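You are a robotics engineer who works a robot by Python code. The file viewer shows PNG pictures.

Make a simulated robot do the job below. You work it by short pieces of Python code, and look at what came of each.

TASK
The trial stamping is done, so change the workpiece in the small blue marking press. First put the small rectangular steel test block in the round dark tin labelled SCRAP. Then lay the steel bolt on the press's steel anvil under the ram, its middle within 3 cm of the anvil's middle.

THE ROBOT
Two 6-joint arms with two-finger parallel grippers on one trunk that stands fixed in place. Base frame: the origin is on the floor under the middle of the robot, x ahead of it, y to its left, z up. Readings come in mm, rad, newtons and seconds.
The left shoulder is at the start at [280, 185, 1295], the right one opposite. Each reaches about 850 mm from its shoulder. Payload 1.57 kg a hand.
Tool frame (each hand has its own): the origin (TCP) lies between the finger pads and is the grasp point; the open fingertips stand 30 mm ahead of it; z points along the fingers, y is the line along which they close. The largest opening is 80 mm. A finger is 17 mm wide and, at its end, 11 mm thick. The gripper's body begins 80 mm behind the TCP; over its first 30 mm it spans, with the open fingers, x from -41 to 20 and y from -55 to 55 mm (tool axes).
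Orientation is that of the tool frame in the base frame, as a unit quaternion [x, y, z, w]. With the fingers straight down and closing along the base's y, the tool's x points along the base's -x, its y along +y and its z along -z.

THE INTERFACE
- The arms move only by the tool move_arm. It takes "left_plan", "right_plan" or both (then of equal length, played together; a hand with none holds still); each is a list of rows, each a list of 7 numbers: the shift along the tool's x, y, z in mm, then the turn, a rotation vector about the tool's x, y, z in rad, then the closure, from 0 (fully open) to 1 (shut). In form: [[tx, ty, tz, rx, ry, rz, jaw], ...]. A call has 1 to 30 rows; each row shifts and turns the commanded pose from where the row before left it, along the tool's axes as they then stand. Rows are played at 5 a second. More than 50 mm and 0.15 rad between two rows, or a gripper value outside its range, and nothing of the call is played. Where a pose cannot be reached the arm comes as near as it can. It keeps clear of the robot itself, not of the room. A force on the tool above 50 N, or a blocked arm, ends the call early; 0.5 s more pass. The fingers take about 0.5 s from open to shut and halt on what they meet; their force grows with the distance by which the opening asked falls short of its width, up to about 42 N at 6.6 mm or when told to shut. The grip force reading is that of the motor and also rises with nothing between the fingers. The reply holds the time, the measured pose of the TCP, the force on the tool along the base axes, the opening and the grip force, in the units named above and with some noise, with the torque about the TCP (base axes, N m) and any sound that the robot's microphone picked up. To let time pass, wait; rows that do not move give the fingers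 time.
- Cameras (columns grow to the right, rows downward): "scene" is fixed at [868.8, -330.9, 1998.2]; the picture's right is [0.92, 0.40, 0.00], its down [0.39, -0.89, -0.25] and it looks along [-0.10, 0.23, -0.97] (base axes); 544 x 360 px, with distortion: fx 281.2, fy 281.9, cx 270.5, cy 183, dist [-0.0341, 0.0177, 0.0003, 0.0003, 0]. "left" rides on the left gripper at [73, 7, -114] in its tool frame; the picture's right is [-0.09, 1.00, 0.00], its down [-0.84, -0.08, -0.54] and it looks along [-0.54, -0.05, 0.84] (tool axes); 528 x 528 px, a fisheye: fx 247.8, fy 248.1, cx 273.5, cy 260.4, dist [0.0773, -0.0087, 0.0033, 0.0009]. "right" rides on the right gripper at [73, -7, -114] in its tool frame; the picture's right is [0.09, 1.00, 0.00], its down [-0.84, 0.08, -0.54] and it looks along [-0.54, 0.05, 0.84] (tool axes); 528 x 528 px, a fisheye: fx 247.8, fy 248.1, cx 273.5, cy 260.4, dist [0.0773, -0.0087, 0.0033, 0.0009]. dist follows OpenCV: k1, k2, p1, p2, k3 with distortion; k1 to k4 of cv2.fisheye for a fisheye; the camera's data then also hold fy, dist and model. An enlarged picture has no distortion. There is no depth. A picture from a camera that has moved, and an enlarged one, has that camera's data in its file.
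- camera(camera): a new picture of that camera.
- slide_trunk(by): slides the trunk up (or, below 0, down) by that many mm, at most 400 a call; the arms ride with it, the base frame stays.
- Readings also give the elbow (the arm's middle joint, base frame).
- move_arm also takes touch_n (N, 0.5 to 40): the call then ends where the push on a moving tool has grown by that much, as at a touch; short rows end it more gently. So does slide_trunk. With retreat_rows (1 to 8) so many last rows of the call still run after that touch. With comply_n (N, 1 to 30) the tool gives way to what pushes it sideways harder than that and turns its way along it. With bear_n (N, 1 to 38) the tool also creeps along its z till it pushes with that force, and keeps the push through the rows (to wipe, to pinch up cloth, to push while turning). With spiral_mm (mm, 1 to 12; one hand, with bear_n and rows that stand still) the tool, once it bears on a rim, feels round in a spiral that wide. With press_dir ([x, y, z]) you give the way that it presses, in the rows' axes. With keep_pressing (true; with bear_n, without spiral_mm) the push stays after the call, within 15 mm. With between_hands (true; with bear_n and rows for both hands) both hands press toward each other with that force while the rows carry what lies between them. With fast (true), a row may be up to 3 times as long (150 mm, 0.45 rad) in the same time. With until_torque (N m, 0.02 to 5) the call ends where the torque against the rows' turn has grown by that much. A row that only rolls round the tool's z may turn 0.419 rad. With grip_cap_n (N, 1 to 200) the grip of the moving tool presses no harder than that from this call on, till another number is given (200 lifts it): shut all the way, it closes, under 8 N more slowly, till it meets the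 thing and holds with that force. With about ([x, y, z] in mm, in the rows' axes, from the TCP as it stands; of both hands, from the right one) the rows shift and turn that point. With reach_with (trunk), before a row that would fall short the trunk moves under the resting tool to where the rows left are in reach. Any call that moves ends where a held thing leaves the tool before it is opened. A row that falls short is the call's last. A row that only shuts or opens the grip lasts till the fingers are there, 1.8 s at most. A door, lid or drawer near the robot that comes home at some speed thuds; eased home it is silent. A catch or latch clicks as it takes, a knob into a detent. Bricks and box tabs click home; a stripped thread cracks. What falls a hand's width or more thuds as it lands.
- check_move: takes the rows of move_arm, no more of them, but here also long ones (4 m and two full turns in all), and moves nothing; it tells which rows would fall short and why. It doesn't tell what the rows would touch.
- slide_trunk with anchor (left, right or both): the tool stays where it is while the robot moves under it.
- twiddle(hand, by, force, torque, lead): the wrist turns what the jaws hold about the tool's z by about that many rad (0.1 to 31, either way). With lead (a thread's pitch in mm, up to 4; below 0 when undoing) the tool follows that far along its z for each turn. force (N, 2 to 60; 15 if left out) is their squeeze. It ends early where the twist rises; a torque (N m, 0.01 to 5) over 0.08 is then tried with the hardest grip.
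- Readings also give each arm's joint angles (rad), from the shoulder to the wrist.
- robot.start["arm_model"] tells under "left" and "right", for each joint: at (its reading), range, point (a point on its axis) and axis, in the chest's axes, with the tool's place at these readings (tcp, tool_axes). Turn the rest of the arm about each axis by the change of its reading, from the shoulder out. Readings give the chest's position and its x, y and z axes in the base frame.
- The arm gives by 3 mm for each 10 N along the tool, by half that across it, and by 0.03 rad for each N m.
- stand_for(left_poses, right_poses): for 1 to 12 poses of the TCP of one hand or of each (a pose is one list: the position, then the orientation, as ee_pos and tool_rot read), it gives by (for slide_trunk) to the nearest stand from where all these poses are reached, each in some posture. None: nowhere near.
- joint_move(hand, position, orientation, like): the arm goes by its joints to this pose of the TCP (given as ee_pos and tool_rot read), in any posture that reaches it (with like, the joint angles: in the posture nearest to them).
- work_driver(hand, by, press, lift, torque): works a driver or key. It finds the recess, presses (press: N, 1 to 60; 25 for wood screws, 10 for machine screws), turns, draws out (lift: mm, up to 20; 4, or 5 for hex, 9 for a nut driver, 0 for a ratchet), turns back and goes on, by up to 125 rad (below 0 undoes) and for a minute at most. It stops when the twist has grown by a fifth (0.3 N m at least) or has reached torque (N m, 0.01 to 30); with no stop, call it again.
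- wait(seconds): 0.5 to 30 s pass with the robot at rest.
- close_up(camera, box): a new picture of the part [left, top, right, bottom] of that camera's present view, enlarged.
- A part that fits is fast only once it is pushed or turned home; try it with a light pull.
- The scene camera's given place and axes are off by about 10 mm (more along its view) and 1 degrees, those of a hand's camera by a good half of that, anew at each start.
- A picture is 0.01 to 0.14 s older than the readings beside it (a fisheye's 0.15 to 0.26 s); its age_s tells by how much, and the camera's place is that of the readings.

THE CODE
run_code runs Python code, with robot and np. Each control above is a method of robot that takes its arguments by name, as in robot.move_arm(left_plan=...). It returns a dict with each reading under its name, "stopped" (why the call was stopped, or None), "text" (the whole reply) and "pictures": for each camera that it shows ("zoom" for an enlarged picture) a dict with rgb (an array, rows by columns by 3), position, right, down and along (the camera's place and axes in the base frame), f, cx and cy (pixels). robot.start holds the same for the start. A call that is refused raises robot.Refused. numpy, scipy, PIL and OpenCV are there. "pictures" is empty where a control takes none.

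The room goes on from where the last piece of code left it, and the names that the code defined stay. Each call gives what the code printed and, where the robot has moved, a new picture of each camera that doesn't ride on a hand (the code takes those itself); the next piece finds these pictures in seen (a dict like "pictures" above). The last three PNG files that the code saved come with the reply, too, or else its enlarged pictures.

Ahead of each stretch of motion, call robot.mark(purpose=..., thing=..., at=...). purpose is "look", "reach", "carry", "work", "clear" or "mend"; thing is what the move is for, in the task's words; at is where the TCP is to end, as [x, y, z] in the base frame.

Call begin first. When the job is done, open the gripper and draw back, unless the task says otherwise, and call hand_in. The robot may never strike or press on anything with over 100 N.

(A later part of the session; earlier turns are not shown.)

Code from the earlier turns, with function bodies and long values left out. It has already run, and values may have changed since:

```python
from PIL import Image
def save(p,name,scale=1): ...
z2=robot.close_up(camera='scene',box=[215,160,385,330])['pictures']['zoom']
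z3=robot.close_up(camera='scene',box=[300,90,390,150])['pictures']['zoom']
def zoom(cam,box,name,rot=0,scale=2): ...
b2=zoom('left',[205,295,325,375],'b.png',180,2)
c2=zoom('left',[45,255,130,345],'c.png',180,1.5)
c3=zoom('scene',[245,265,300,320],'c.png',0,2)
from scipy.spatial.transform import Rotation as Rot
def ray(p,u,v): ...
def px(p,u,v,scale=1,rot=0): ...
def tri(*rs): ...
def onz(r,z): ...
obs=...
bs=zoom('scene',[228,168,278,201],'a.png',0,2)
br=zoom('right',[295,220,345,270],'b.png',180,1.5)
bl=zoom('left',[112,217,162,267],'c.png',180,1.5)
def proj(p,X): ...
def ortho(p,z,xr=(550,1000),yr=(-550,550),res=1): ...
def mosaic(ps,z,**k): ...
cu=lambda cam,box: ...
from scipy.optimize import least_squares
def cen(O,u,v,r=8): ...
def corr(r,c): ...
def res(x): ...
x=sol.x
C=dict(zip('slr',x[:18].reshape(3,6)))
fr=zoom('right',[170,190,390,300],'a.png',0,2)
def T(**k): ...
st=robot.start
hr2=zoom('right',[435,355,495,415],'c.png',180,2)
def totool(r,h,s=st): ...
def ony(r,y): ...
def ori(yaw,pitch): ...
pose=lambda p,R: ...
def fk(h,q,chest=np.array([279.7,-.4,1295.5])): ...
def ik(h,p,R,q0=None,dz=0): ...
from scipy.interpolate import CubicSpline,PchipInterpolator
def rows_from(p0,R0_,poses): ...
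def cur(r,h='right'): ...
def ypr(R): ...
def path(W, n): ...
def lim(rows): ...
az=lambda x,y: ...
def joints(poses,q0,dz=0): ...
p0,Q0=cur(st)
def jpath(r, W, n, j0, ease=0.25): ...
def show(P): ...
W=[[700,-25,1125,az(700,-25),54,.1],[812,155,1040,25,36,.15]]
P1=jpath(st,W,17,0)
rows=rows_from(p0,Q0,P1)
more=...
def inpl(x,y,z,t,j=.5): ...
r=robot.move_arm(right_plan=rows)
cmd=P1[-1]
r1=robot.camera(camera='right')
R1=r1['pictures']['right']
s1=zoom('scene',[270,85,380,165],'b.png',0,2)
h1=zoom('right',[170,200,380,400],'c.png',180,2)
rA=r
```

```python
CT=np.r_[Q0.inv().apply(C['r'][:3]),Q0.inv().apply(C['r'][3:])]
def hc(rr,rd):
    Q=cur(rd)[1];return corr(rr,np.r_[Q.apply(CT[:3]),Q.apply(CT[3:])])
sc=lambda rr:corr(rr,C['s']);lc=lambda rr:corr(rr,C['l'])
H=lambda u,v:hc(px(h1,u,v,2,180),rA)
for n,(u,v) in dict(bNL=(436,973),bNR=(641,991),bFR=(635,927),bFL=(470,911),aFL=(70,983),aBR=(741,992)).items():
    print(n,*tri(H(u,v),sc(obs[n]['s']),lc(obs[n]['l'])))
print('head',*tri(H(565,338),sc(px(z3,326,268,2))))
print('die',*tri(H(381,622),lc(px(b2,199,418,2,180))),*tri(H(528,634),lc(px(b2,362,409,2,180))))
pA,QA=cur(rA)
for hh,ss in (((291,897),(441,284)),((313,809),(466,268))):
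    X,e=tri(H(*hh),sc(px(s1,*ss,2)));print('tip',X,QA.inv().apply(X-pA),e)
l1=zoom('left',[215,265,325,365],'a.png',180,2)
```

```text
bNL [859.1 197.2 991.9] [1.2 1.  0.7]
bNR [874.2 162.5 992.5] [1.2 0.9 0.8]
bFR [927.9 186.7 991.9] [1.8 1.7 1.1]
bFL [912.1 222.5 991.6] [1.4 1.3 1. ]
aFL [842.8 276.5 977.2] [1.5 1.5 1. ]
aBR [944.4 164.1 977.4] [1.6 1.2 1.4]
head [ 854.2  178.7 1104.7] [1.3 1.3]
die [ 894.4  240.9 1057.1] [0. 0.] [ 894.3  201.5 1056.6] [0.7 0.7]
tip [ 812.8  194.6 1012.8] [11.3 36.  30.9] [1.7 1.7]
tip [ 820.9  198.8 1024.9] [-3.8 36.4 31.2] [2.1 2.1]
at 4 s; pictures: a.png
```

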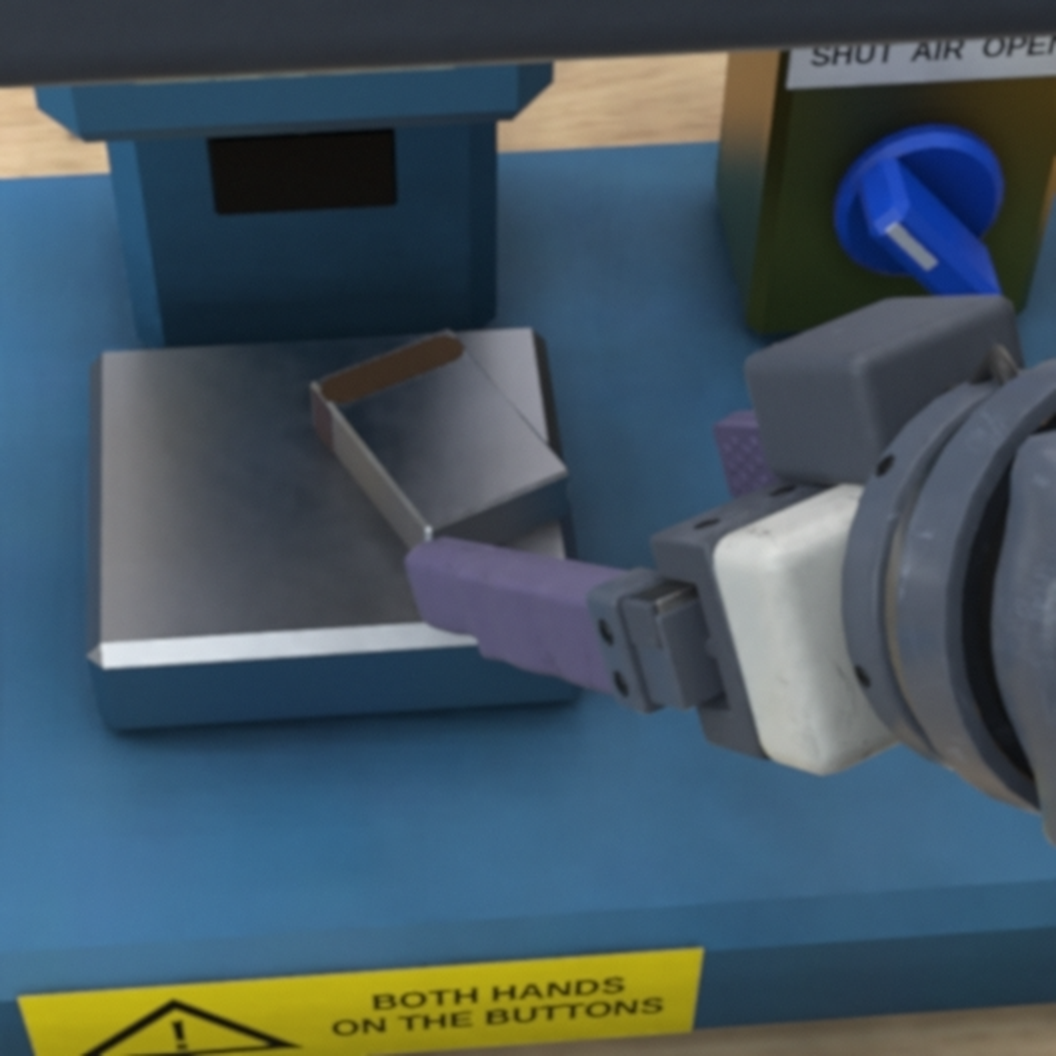

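```python
for n,(u,v) in dict(bNL=(436,973),bNR=(641,991),bFR=(635,927),bFL=(470,911),aFL=(70,983),aBR=(741,992)).items(): obs[n]['h']=px(h1,u,v,2,180)
obs['head']=dict(h=px(h1,565,338,2,180),s=px(z3,326,268,2),r=px(hr2,790,693,2,180),l=px(b2,470,322,2,180))
obs['aBL']=dict(h=px(h1,362,912,2,180),l=px(b2,97,544,2,180))
obs['tipA']=dict(h=px(h1,291,897,2,180),s=px(s1,441,284,2))
obs['tipB']=dict(h=px(h1,313,809,2,180),s=px(s1,466,268,2))
for n,(u,v) in dict(labTL=(143,735),labTR=(441,951),labBL=(151,798),labBR=(439,1030),aFR=(513,707)).items(): obs[n]['h']=px(R1,u,v,2,180)
names=list(obs)
def res(x):
    C=dict(zip('slr',x[:18].reshape(3,6)));zt=x[18];e=x[19:25];P=x[25:].reshape(-1,3);out=list(e/np.array([.5,.5,.5,.002,.002,.002]))
    M=QA*Q0.inv();C['h']=np.r_[M.apply(C['r'][:3]),M.apply(C['r'][3:])]+e
    for n,X in zip(names,P):
        for c,r_ in obs[n].items():
            o,d=corr(r_,C[c]);out+=list(np.cross(X-o,d)/(0.3 if c=='h' else 0.5))
        if n[0]=='k':out.append((X[2]-zt)/.2)
    for c,(sp,sr) in zip('slr',((8,.012),(3.5,.007),(3.5,.007))):out+=list(C[c][:3]/sp)+list(C[c][3:]/sr)
    return np.array(out)
x0=np.r_[x[:19],np.zeros(6),np.concatenate([tri(*obs[n].values())[0] for n in names])]
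sol=least_squares(res,x0,x_scale='jac');x=sol.x;C=dict(zip('slr',x[:18].reshape(3,6)))
print(sol.cost,x[18],x[19:22],np.degrees(x[22:25]))
PT=dict(zip(names,x[25:].reshape(-1,3)))
for n in names:
    if n[0]!='k':print(n,PT[n])
CT=np.r_[Q0.inv().apply(C['r'][:3]),Q0.inv().apply(C['r'][3:])];print(CT[:3],np.degrees(CT[3:]))
print(QA.inv().apply(PT['tipA']-pA),QA.inv().apply(PT['tipB']-pA))
for uv in ((291,897),(313,809),(771,941),(767,852)):print(onz(totool(H(*uv),'right',rA),30))
```

```text
25.739195262211844 900.199744115881 [-0.1  0.1  0.1] [-0. -0. -0.]
aFL [845.2 277.4 979.5]
aFR [845.5 165.4 979.3]
aBR [947.4 165.7 979.3]
bNL [861.8 198.6 994.1]
bNR [877.2 163.9 994.7]
bFR [930.8 188.1 993.9]
bFL [914.6 223.9 993.7]
labTL [771.2 302.4 942. ]
labTR [770.9 141.8 942.7]
labBL [770.3 302.1 909.5]
labBR [770.6 141.7 908. ]
head [ 857.   180.  1107.7]
aBL [945.9 278.7 979.6]
tipA [ 815.9  195.7 1015.3]
tipB [ 824.   199.8 1027.4]
[-3.4  1.  -1.1] [ 0.  -0.4 -0.3]
[ 7.4 35.8 32.1] [-7.7 35.9 32.3]
[ 8.5 35.  30. ]
[-6.1 34.9 30. ]
[  8.5 -33.7  30. ]
[ -5.5 -33.4  30. ]
at 4 s; pictures: none, as the robot has not moved
```

```python
def brief(r):
    p,Q=cur(r);print('t',r['t'],'stopped',r['stopped'],p,np.array(ypr(Q)),'F',r['right_force'],'T',r['right_torque'],'w',r['right_grip_width'],'g',r['right_gripper_force'],r['right_joint angles'],r['chest position'])
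    print([l for l in r['text'].split('\n') if not l.startswith(('t:','left','right','trunk','chest'))])
def go(P,**k):
    global r,cmd
    rows=rows_from(cmd[0],cmd[1],P);r=robot.move_arm(right_plan=rows,**k);brief(r)
    cmd=P[-1] if r['stopped'] is None else (*cur(r),P[-1][2])
def here():return [*cmd[0],*ypr(cmd[1]),cmd[2]]
P=path([here(),[852,172.5,1024,25,36,.22],[879.7,185,1006,25,36,.25]],8)
print(robot.check_move(right_plan=rows_from(cmd[0],cmd[1],P))['text'])
go(P,touch_n=5)
h2=zoom('right',[190,180,370,360],'a.png',180,2);rB=r
s2=zoom('scene',[280,85,380,160],'b.png',0,2)
```

```text
every row is in reach
t 7.7 stopped None [ 877.1  185.  1005.6] [25.  35.8] F [1.1, -0.7, 0.4] T [0.01, -0.03, -0.01] w 61.0 g 0.1 [-0.593, 1.281, 0.0, 1.243, 0.387, -0.344, -0.276] [279.7, -0.3, 1295.5]
[]
at 8 s; pictures: scene, a.png, b.png
```

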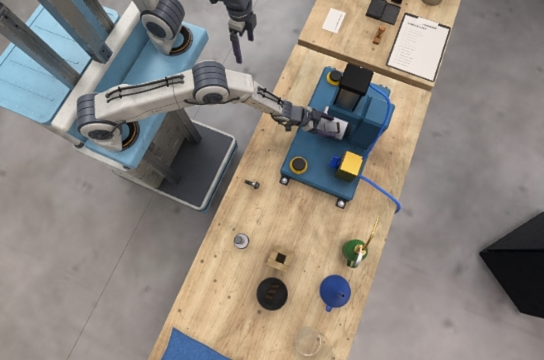

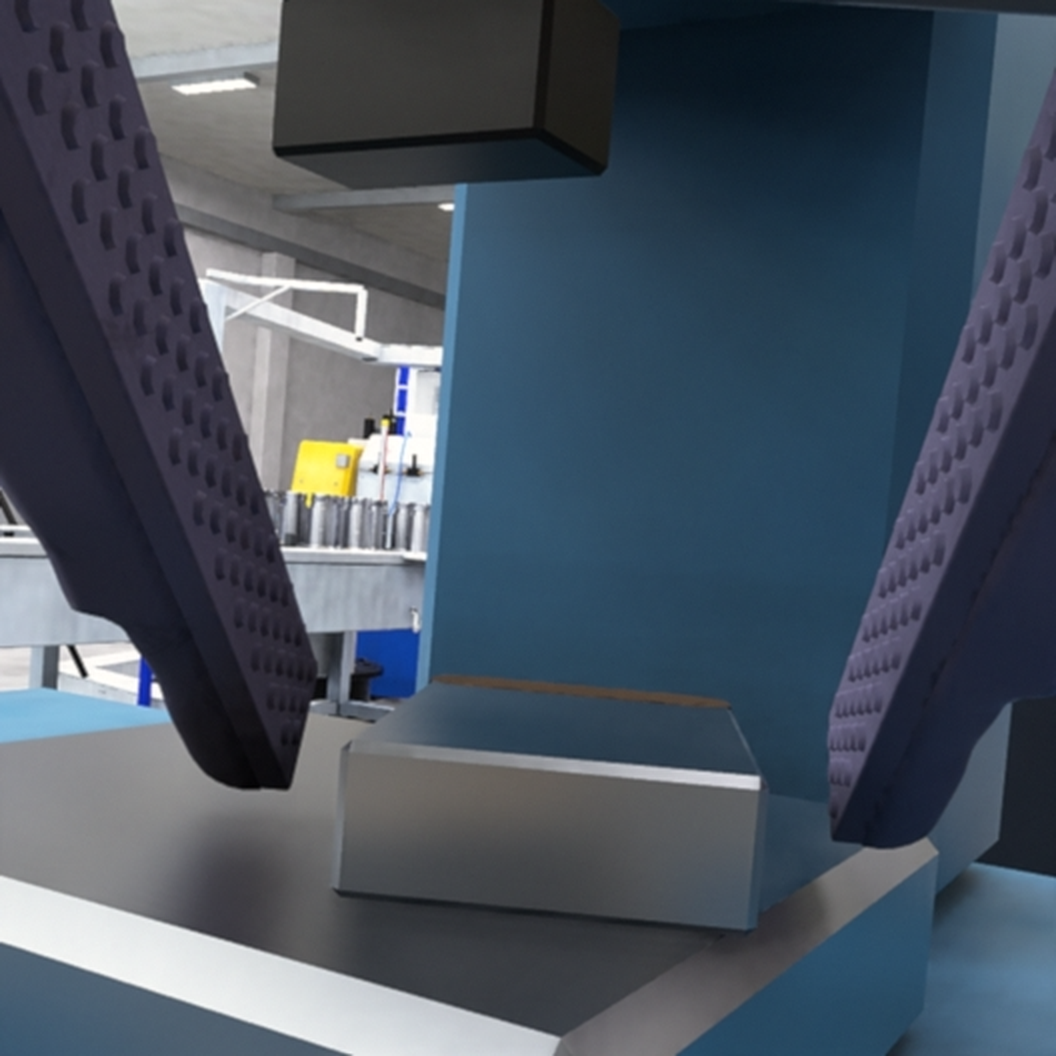

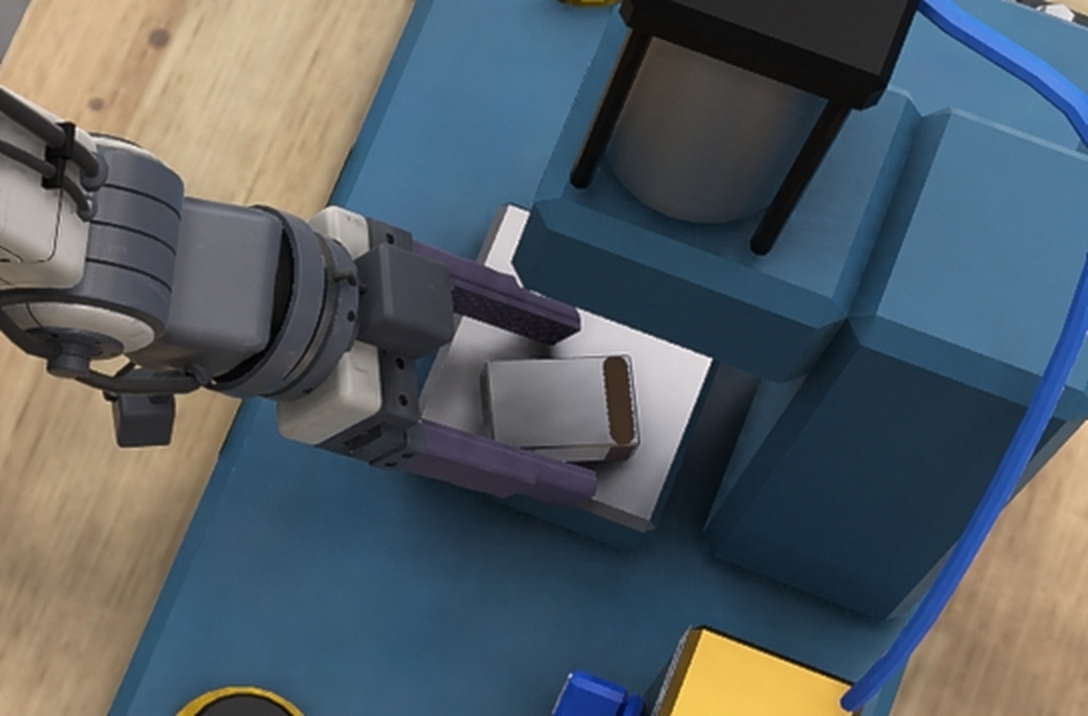

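```python
go([(cmd[0],cmd[1],.45),(cmd[0],cmd[1],1.0)]);rG=r
h3=zoom('right',[190,180,370,360],'a.png',180,2)
```

```text
t 8.9 stopped None [ 877.2  185.1 1005.3] [25.  35.8] F [-1.2, 0.6, 0.4] T [0.05, -0.03, 0.0] w 39.7 g 42.1 [-0.593, 1.283, 0.0, 1.241, 0.387, -0.344, -0.276] [279.7, -0.3, 1295.6]
[]
at 9 s; pictures: scene, a.png
```

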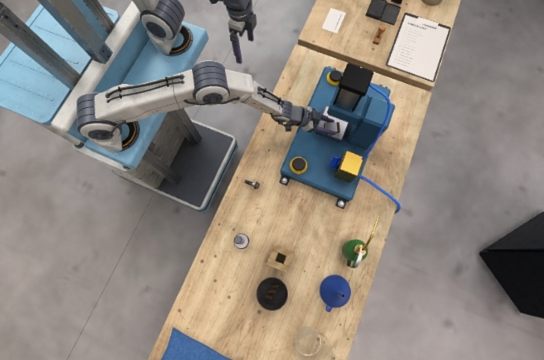

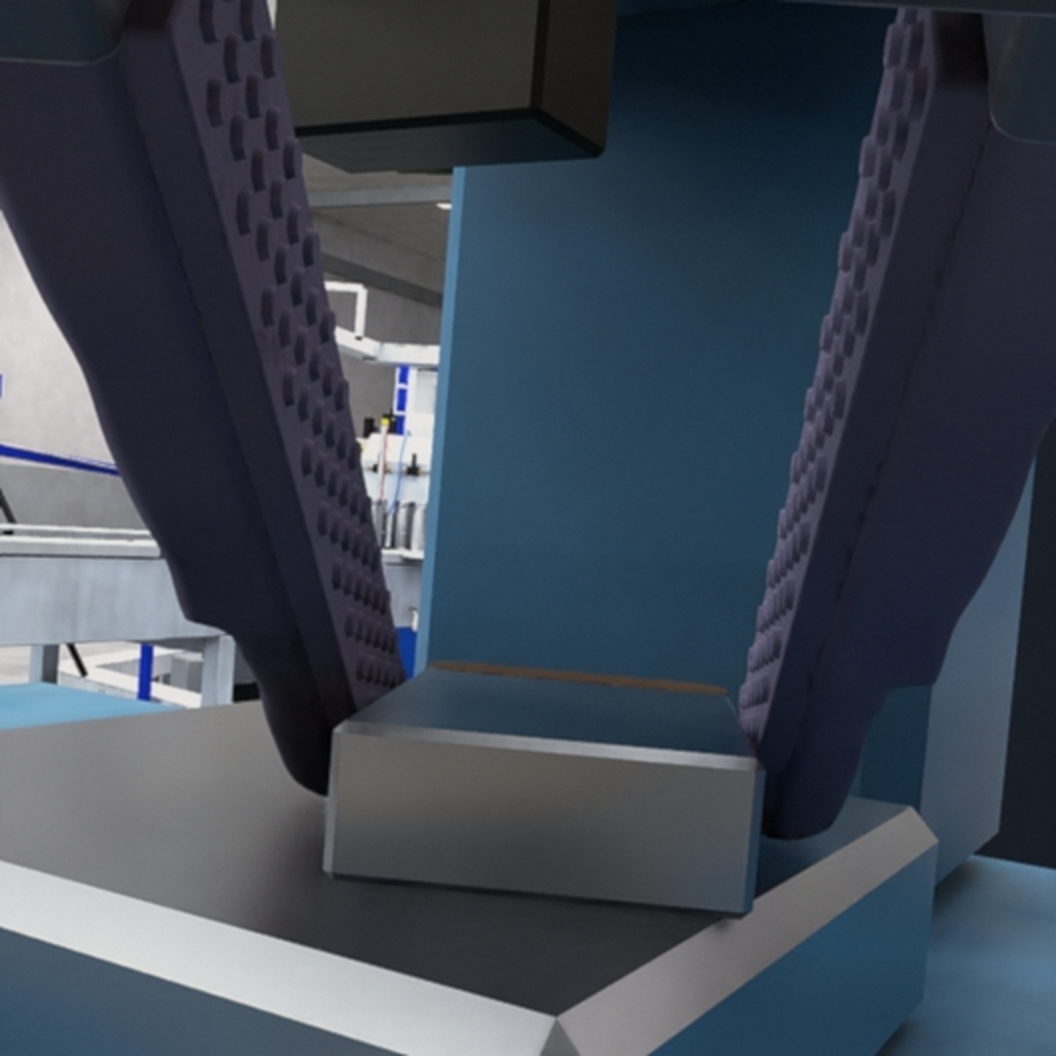

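```python
print('tin',*T(s=px(c3,540,374,2),l=px(c2,520,245,1.5,180)))
print('wand top',*T(s=px(z2,142,167),l=px(c2,657,454,1.5,180),r=px(fr,112,777,2)))
print('bolt tip',*T(l=px(bl,448,563,1.5,180),r=px(br,351,584,1.5,180),s=px(bs,372,286,2)))
print('bolt flange',*T(l=px(bl,357,299,1.5,180),r=px(br,406,289,1.5,180),s=px(bs,607,374,2)))
W=[[871,182,1017,25,36,1],[805,148,1060,26,36,1],[805,20,1092,az(805,20),36,1],[840,-200,1100,az(840,-200),42,1],[868,-385,1075,az(868,-385),56,1],[890,-450,1030,az(890,-450),62,1]]
P=jpath(r,W,28,1);rows=rows_from(cmd[0],cmd[1],P);print(lim(rows));show(P)
print(robot.check_move(right_plan=rows)['text'])
```

```text
tin [ 918.  -460.1  968.9] [1.3 1.3]
wand top [ 742.3 -337.9 1027.2] [0.9 1.2 1. ]
bolt tip [ 656.8 -118.2  907.8] [0.2 0.3 0.3]
bolt flange [ 704.8 -118.2  915.7] [0.1 0.2 0.2]
(np.float64(39.2), np.float64(0.071))
[ 874.8  184.1 1010.4] [25.  35.9] -0.0 1.0
[ 869.7  181.4 1018.4] [25. 36.] 0.0 1.0
[ 859.5  176.3 1027.5] [24.9 36.1] 0.0 1.0
[ 843.7  167.6 1038.2] [24.9 36.2] -0.0 1.0
[ 823.   156.5 1049.9] [25.2 36.1] -0.0 1.0
[ 803.1  147.  1061.2] [26.1 36. ] 0.0 1.0
[ 792.7  125.9 1070.7] [26.6 36.1] -0.1 1.0
[ 790.7   91.  1078.1] [25.9 36.4] -0.1 1.0
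[ 794.8   52.6 1084.8] [24.1 36.4] -0.1 1.0
[ 805.6   18.7 1092.4] [21.2 36. ] 0.0 1.0
[ 818.9  -11.8 1099.4] [17.8 35.5] 0.0 1.0
[ 829.3  -43.7 1104.2] [14.5 35.6] 0.0 1.0
[ 836.8  -76.4 1106.8] [11.1 36.2] 0.0 1.0
[ 841.5 -109.4 1107.5] [ 7.7 37.2] 0.0 1.0
[ 843.3 -142.2 1106.3] [ 4.4 38.7] 0.0 1.0
[ 842.5 -174.3 1103.4] [ 1.1 40.4] 0.0 1.0
[ 839.4 -205.3 1099.2] [-2.  42.4] -0.0 1.0
[ 839.3 -236.7 1094.2] [-5.2 44.6] -0.0 1.0
[ 843.3 -269.2 1089.2] [-8.5 47.1] -0.0 1.0
[ 849.7 -302.4 1084.7] [-11.6  49.7] -0.0 1.0
[ 856.9 -335.3 1080.7] [-14.6  52.2] -0.0 1.0
[ 863.9 -366.5 1077.2] [-17.2  54.6] -0.0 1.0
[ 869.7 -391.7 1073.6] [-19.3  56.5] 0.0 1.0
[ 876.3 -411.8 1064. ] [-20.8  58.2] 0.0 1.0
[ 882.2 -427.5 1052. ] [-21.9  59.7] 0.0 1.0
[ 886.3 -438.8 1041.4] [-22.7  60.8] 0.0 1.0
[ 888.8 -446.1 1034. ] [-23.2  61.6] 0.0 1.0
[ 890. -450. 1030.] [-23.4  62. ] -0.0 1.0
every row is in reach
at 9 s; pictures: scene
```

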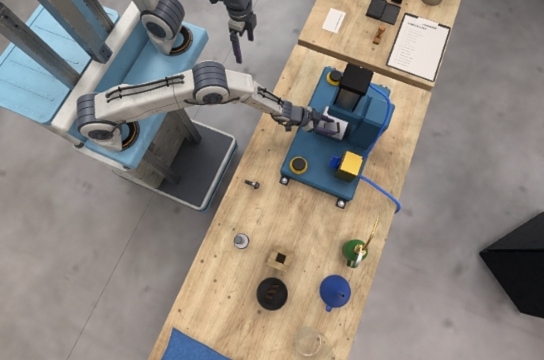

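```python
W[-2]=[872,-385,1080,az(872,-385),56,1];W[-1]=[902,-453,1040,az(902,-453),62,1]
P=jpath(r,W,28,1);rows=rows_from(cmd[0],cmd[1],P);t=robot.check_move(right_plan=rows)['text'];print(lim(rows),t)
if t.startswith('every'):
    robot.mark(purpose='carry',thing='steel test block',at=[916,-459,952])
    go(P);rT=r
    R2=robot.camera(camera='right')['pictures']['right'];Image.fromarray(R2['rgb']).resize((1056,1056),Image.LANCZOS).rotate(180).save('a.png')
    h4=zoom('right',[170,110,370,310],'b.png',180,2)
    s4=zoom('scene',[215,255,315,330],'c.png',0,2)
```

```text
(np.float64(39.4), np.float64(0.071)) every row is in reach
t 12.7 stopped stopped in row 16 (right hand): the held thing left the tool; the commanded pose is now the measured one [ 839.9 -170.6 1105.4] [ 1.6 39.9] F [-0.6, 0.5, 0.2] T [0.0, -0.01, 0.0] w 0.0 g 28.9 [-0.024, 0.759, 0.0, 2.019, -0.005, -0.511, 0.002] [279.7, -0.3, 1295.6]
['heard: thud', 'stopped in row 16 (right hand): the held thing left the tool; the commanded pose is now the measured one']
at 13 s; pictures: scene, a.png, b.png, c.png
```

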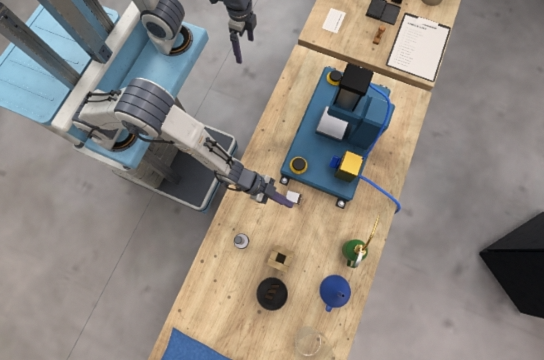

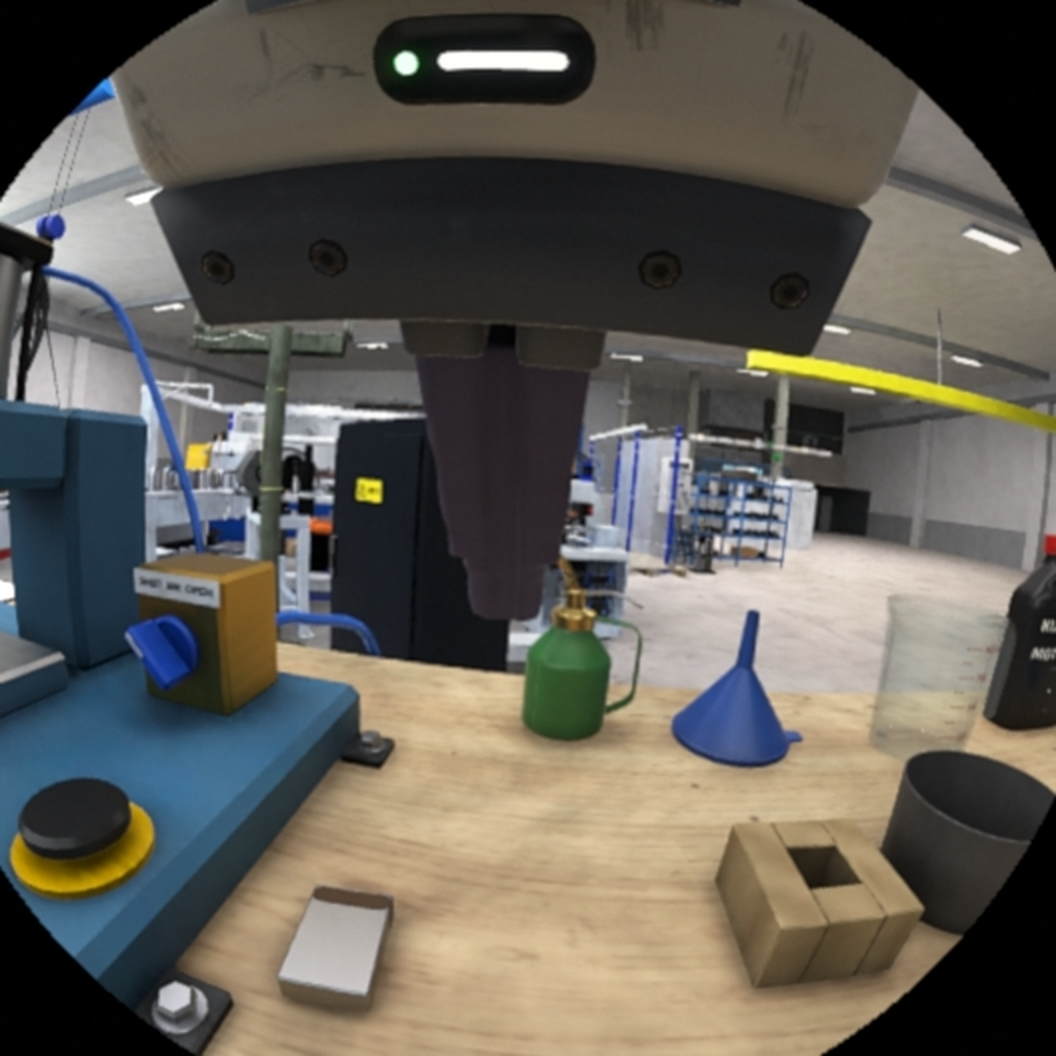

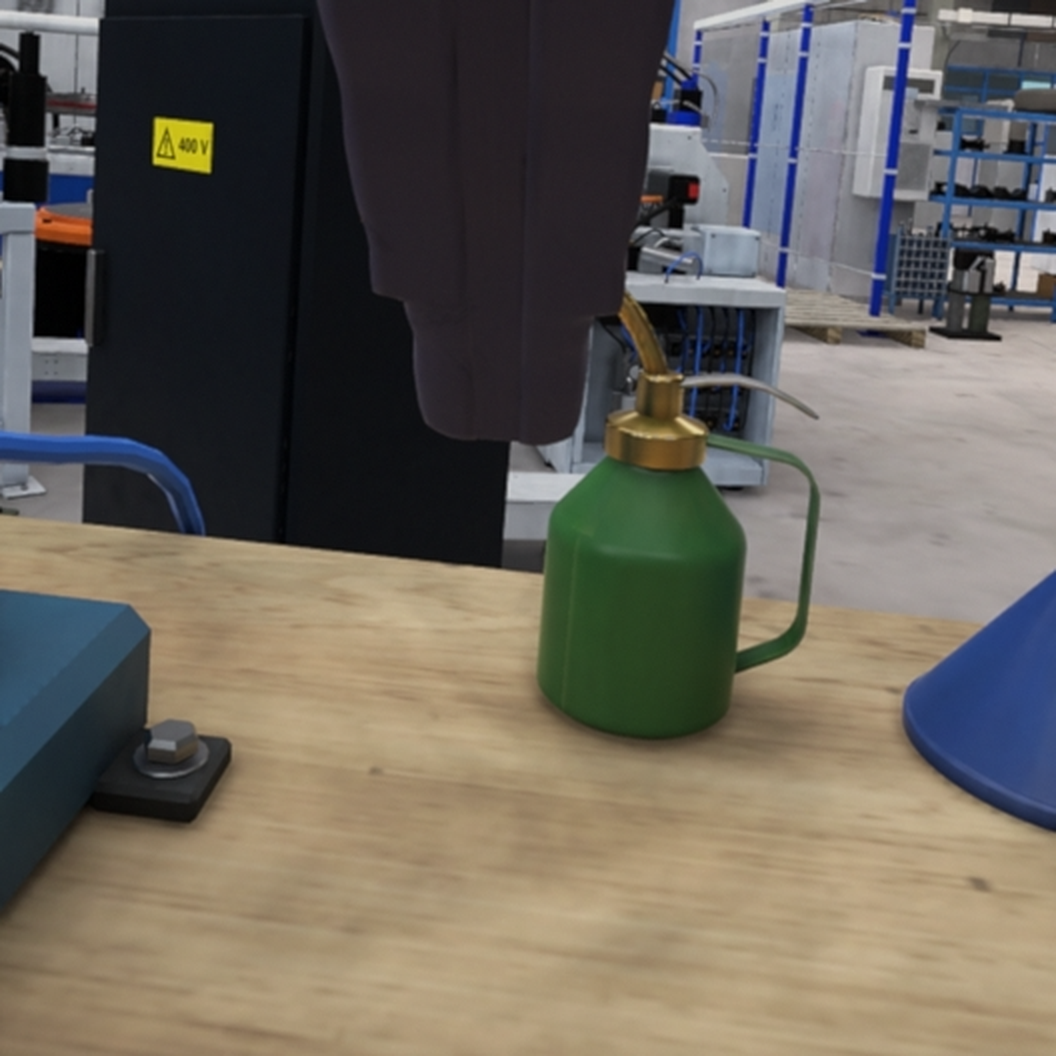

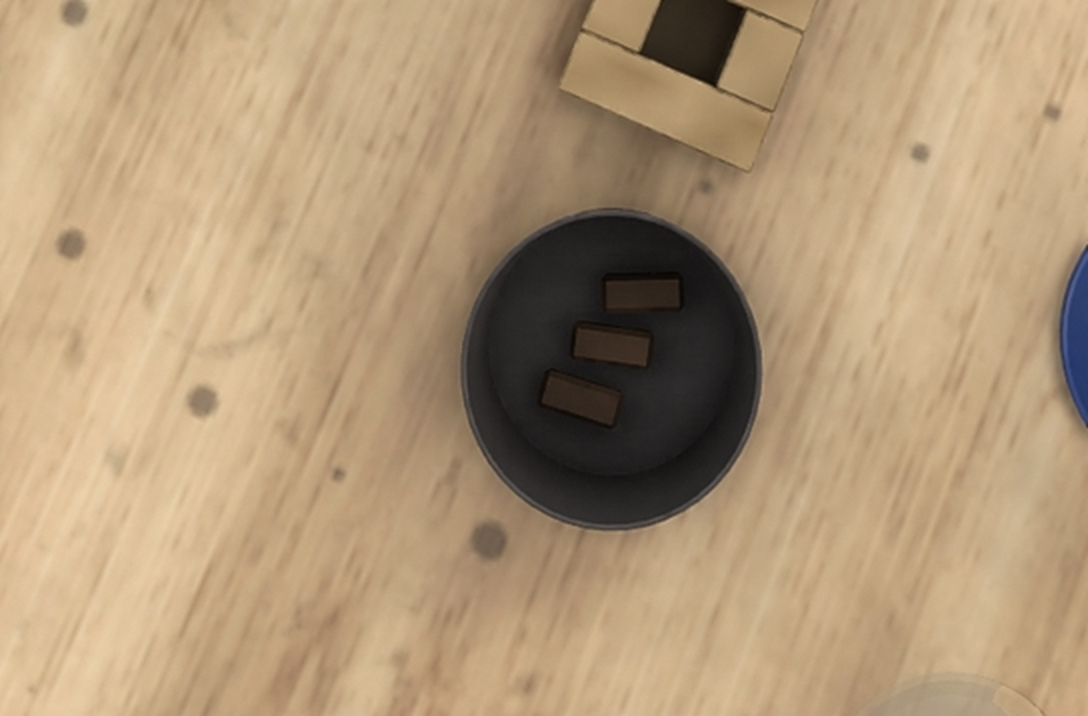

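```python
s5=zoom('scene',[265,175,325,215],'a.png',0,2)
h5=zoom('right',[315,10,405,100],'b.png',180,2)
l5=zoom('left',[180,255,330,375],'c.png',180,2)
```

```text
at 13 s; pictures: a.png, b.png, c.png
```

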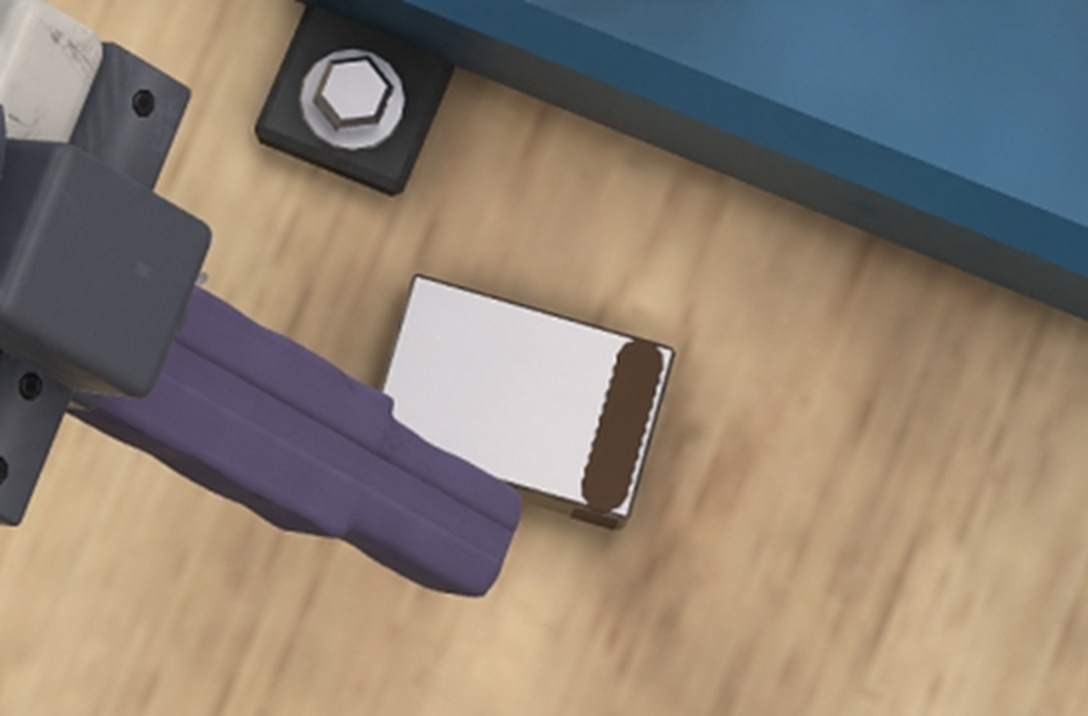

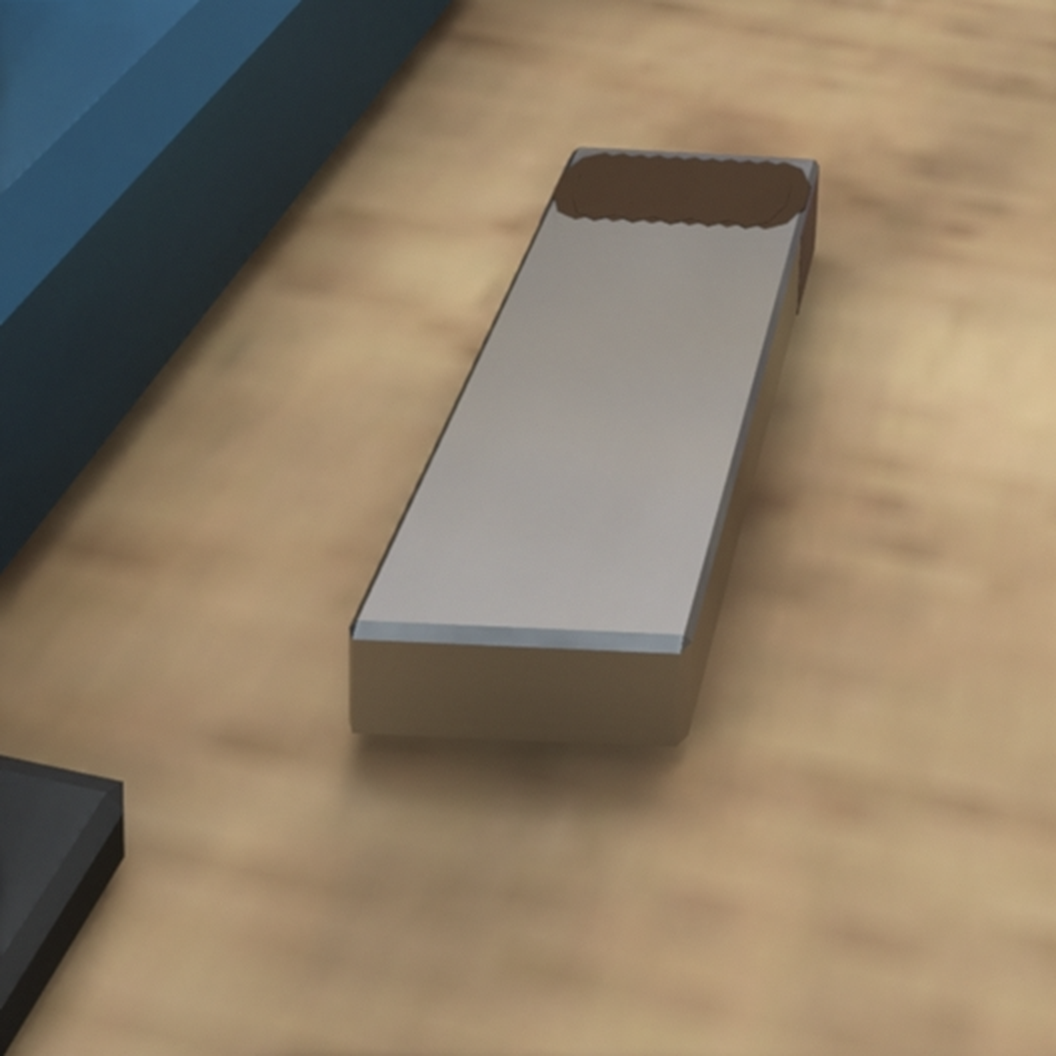

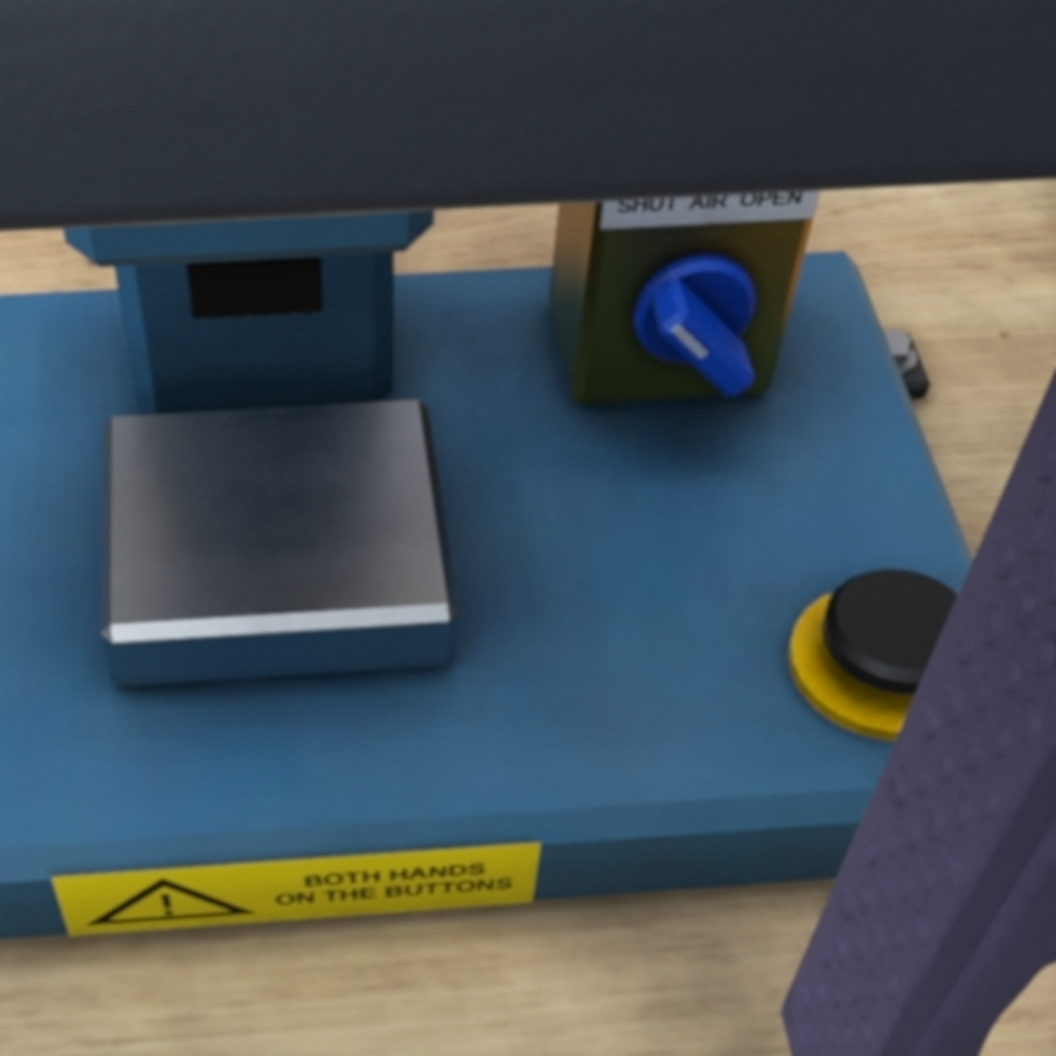

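```python
H=lambda u,v:hc(px(h5,u,v,2,180),rT)
cs=[]
for hh,ss in (((361,620),(418,278)),((578,150),(671,351)),((813,161),(625,514)),((684,633),None)):
    if ss:print(*tri(H(*hh),sc(px(s5,*ss,2))),onz(sc(px(s5,*ss,2)),915))
    cs.append(onz(H(*hh),915));print('  ',cs[-1])
cs=np.array(cs);bc=cs.mean(0);d=cs[1]+cs[2]-cs[0]-cs[3];byaw=np.degrees(np.arctan2(d[1],d[0]));print(bc,byaw)
Qg=ori(byaw,80);zt=Qg.apply([0,0,1]);G=np.array([bc[0],bc[1],908.5])-25*zt;print(G)
pre=G-32*zt
W=[[846,-140,1050,az(846,-140),64,.4],[*pre,byaw,80,.22]]
P=jpath(r,W,11,1);rows=rows_from(cmd[0],cmd[1],P);print(lim(rows));show(P)
print(robot.check_move(right_plan=rows)['text'])
```

```text
[830.1 -88.2 916.8] [0.8 0.8] [830.3 -88.6 915. ]
   [831.  -86.6 915. ]
[887.2 -82.1 917.1] [0.6 0.6] [887.4 -82.2 915. ]
   [888.9 -80.4 915. ]
[ 891.3 -119.8  917.2] [0.3 0.3] [ 891.4 -119.7  915. ]
   [ 893.3 -118.8  915. ]
   [ 835.2 -124.9  915. ]
[ 862.1 -102.7  915. ] 6.026879266688052
[ 857.8 -103.1  933.1]
(np.float64(28.6), np.float64(0.088))
[ 839.2 -169.6 1102.4] [ 1.7 41.5] -0.0 0.96
[ 838.2 -166.9 1095.2] [ 2.  44.8] -0.0 0.86
[ 838.1 -161.8 1083.7] [ 2.4 49.9] -0.0 0.72
[ 839.4 -155.7 1072.2] [ 3.  54.6] -0.0 0.6
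[ 841.9 -148.9 1061.3] [ 3.7 59.1] -0.0 0.5
[ 845.3 -141.4 1051.6] [ 4.4 63.3] 0.0 0.41
[ 848.9 -133.  1039.5] [ 5.1 67.4] 0.0 0.35
[ 851.7 -123.5 1018.8] [ 5.6 71.7] 0.1 0.29
[ 853.  -113.4  992.1] [ 5.8 76.1] 0.1 0.25
[ 852.7 -106.7  973.1] [ 6.  78.8] 0.1 0.23
[ 852.3 -103.7  964.6] [ 6. 80.] 0.0 0.22
every row is in reach
at 13 s; pictures: scene
```

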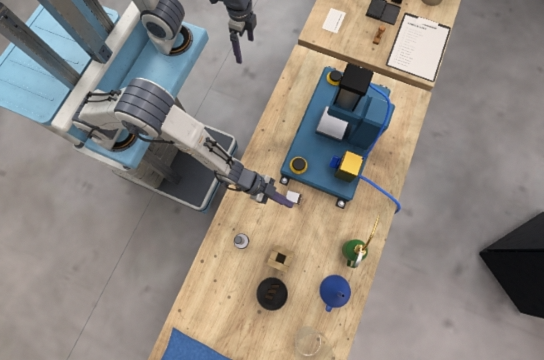

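```python
G=np.array([856.8,-104.5,933.0]);pre=G-24*zt
W=[[846,-140,1050,az(846,-140),64,.4],[*pre,byaw,80,.22]]
P=jpath(r,W,11,1)
robot.mark(purpose='mend',thing='steel test block',at=list(map(float,G)))
go(P)
if r['stopped'] is None:
    go(path([here(),[*G,byaw,80,.22]],5),touch_n=3)
h6=zoom('right',[190,160,370,340],'a.png',180,2)
s6=zoom('scene',[255,170,335,225],'b.png',0,2)
```

```text
t 15.4 stopped None [ 854.5 -106.3  954.7] [ 6.  79.9] F [-0.3, -0.1, -0.3] T [-0.01, -0.01, 0.0] w 60.6 g 0.0 [-0.14, 1.225, 0.0, 1.196, -0.016, 0.545, 0.051] [279.7, -0.4, 1295.5]
[]
t 16.9 stopped None [ 858.9 -104.6  933.1] [ 5.7 79.8] F [0.2, -0.7, -0.2] T [0.02, 0.01, 0.02] w 60.6 g 0.1 [-0.14, 1.292, 0.0, 1.136, -0.014, 0.538, 0.049] [279.7, -0.3, 1295.6]
[]
at 17 s; pictures: scene, a.png, b.png
```

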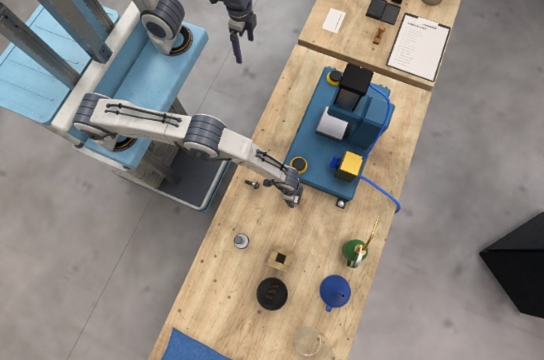

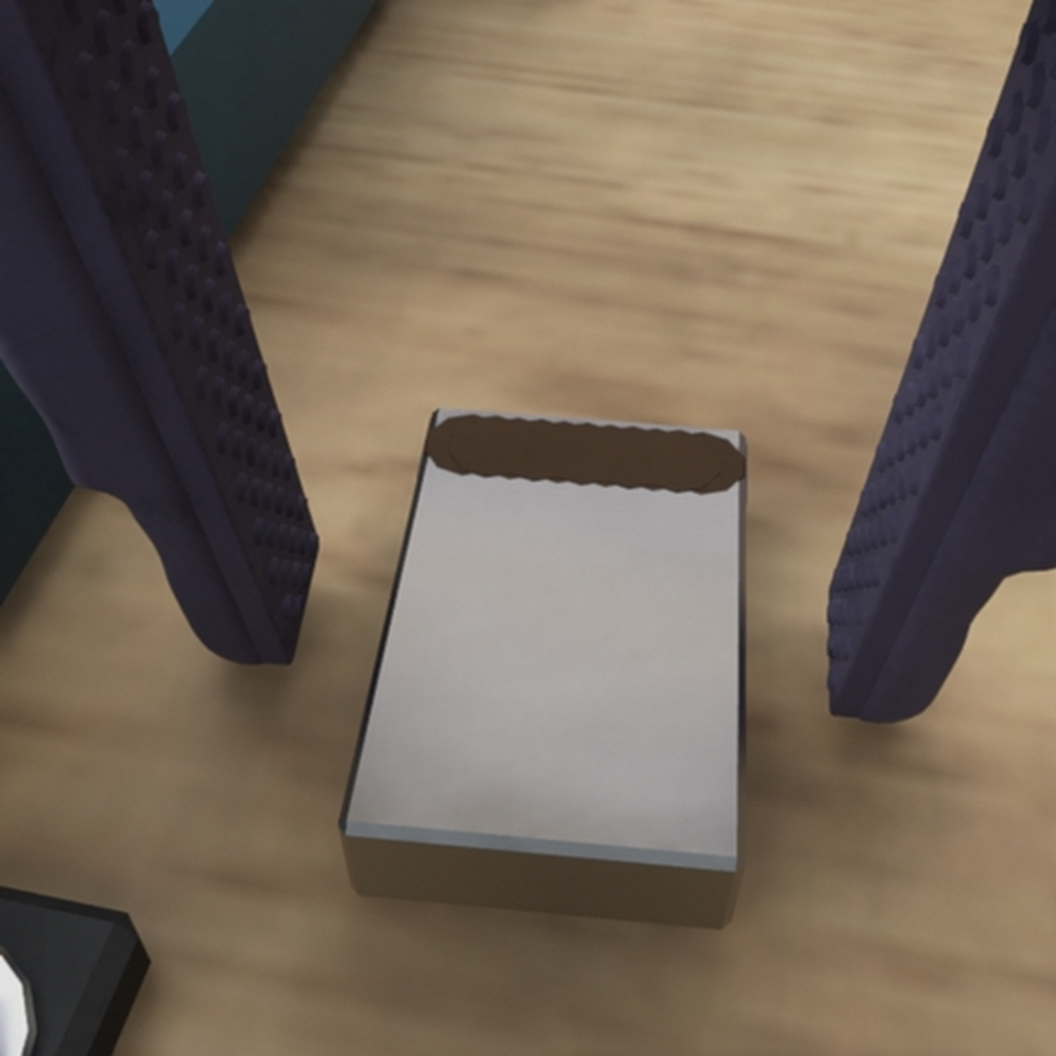

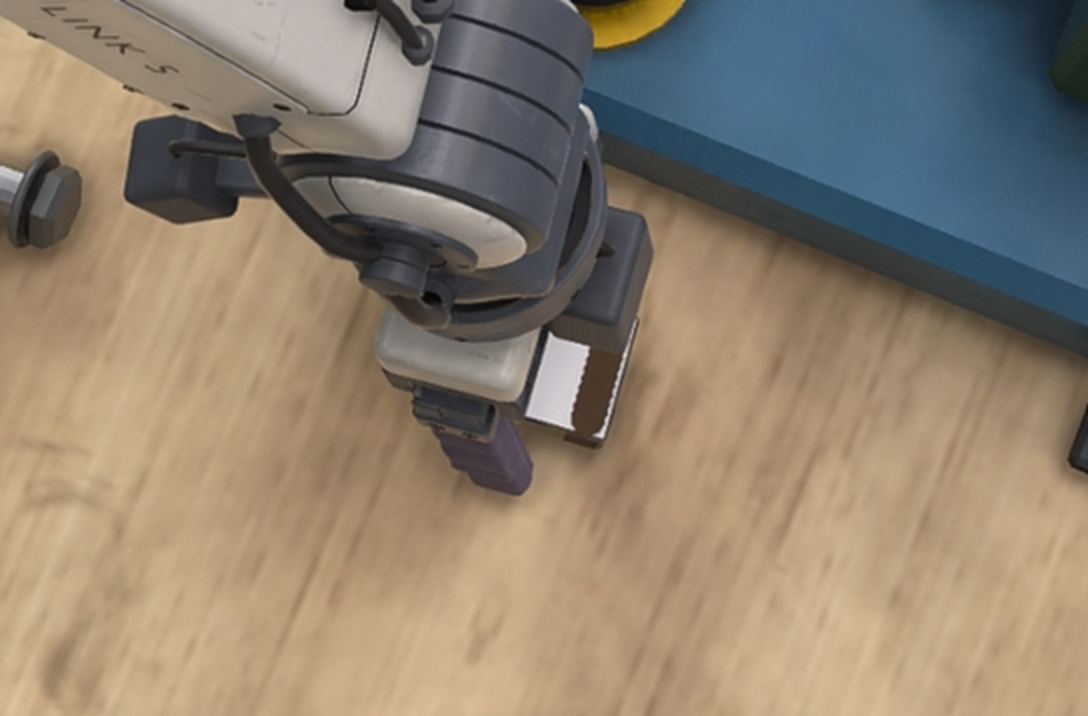

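```python
def blockfit(p,pts,rd):
    rs=[hc(px(p,u,v,2,180),rd) for u,v in pts];M=np.array([[-29,19,0],[29,19,0],[29,-19,0],[-29,-19,0.]])
    p_,Q_=cur(rd)
    def f(v):
        X=Rot.from_euler('ZY',v[3:5]).apply(M)+v[:3];return np.concatenate([np.cross(x_-o,d) for x_,(o,d) in zip(X,rs)])
    s=least_squares(f,np.r_[p_+Q_.apply([0,0,20]),np.radians(ypr(Q_)[0]),0])
    print('top centre',s.x[:3],'in tool',Q_.inv().apply(s.x[:3]-p_),'yaw,pitch',np.degrees(s.x[3:]),'err',round(s.cost,3));return s.x
blockfit(h6,[(348,821),(440,408),(739,430),(737,856)],r)
blockfit(h3,[(344,722),(432,661),(726,688),(757,757)],rG)
p_,Q_=cur(r);print('tips',p_+Q_.apply([7.5,0,32]),p_+Q_.apply([-7.5,0,32]))
```

```text
top centre [ 861.4 -102.8  914.7] in tool [ 0.6  1.6 18.6] yaw,pitch [ 6.2 -0. ] err 0.003
top centre [892.4 192.4 996.5] in tool [-2.7  0.2 18.8] yaw,pitch [25.1  0.5] err 0.54
tips [ 857.2 -104.8  900.3] [ 871.9 -103.3  902.9]
at 17 s; pictures: none, as the robot has not moved
```

```python
go([(cmd[0],cmd[1],.45),(cmd[0],cmd[1],1.0)]);rG2=r
h7=zoom('right',[190,160,370,340],'a.png',180,2)
if 37<r['right_grip_width']<42:
    go(path([here(),[856.8,-106,950,5.8,80,1],[860,-120,975,5,79,1]],6))
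    h8=zoom('right',[190,160,370,340],'b.png',180,2)
```

```text
t 18.2 stopped None [ 858.8 -104.4  932.7] [ 5.7 79.8] F [0.0, -0.3, -0.1] T [-0.01, 0.05, 0.0] w 39.6 g 42.1 [-0.14, 1.292, 0.0, 1.136, -0.016, 0.536, 0.051] [279.7, -0.3, 1295.6]
[]
t 19.8 stopped None [ 860.9 -120.4  974. ] [ 5.2 79.3] F [-0.8, 1.4, -2.7] T [0.04, -0.01, -0.02] w 39.6 g 42.2 [-0.112, 1.19, 0.0, 1.199, -0.003, 0.564, 0.023] [279.7, -0.3, 1295.5]
[]
at 20 s; pictures: scene, a.png, b.png
```

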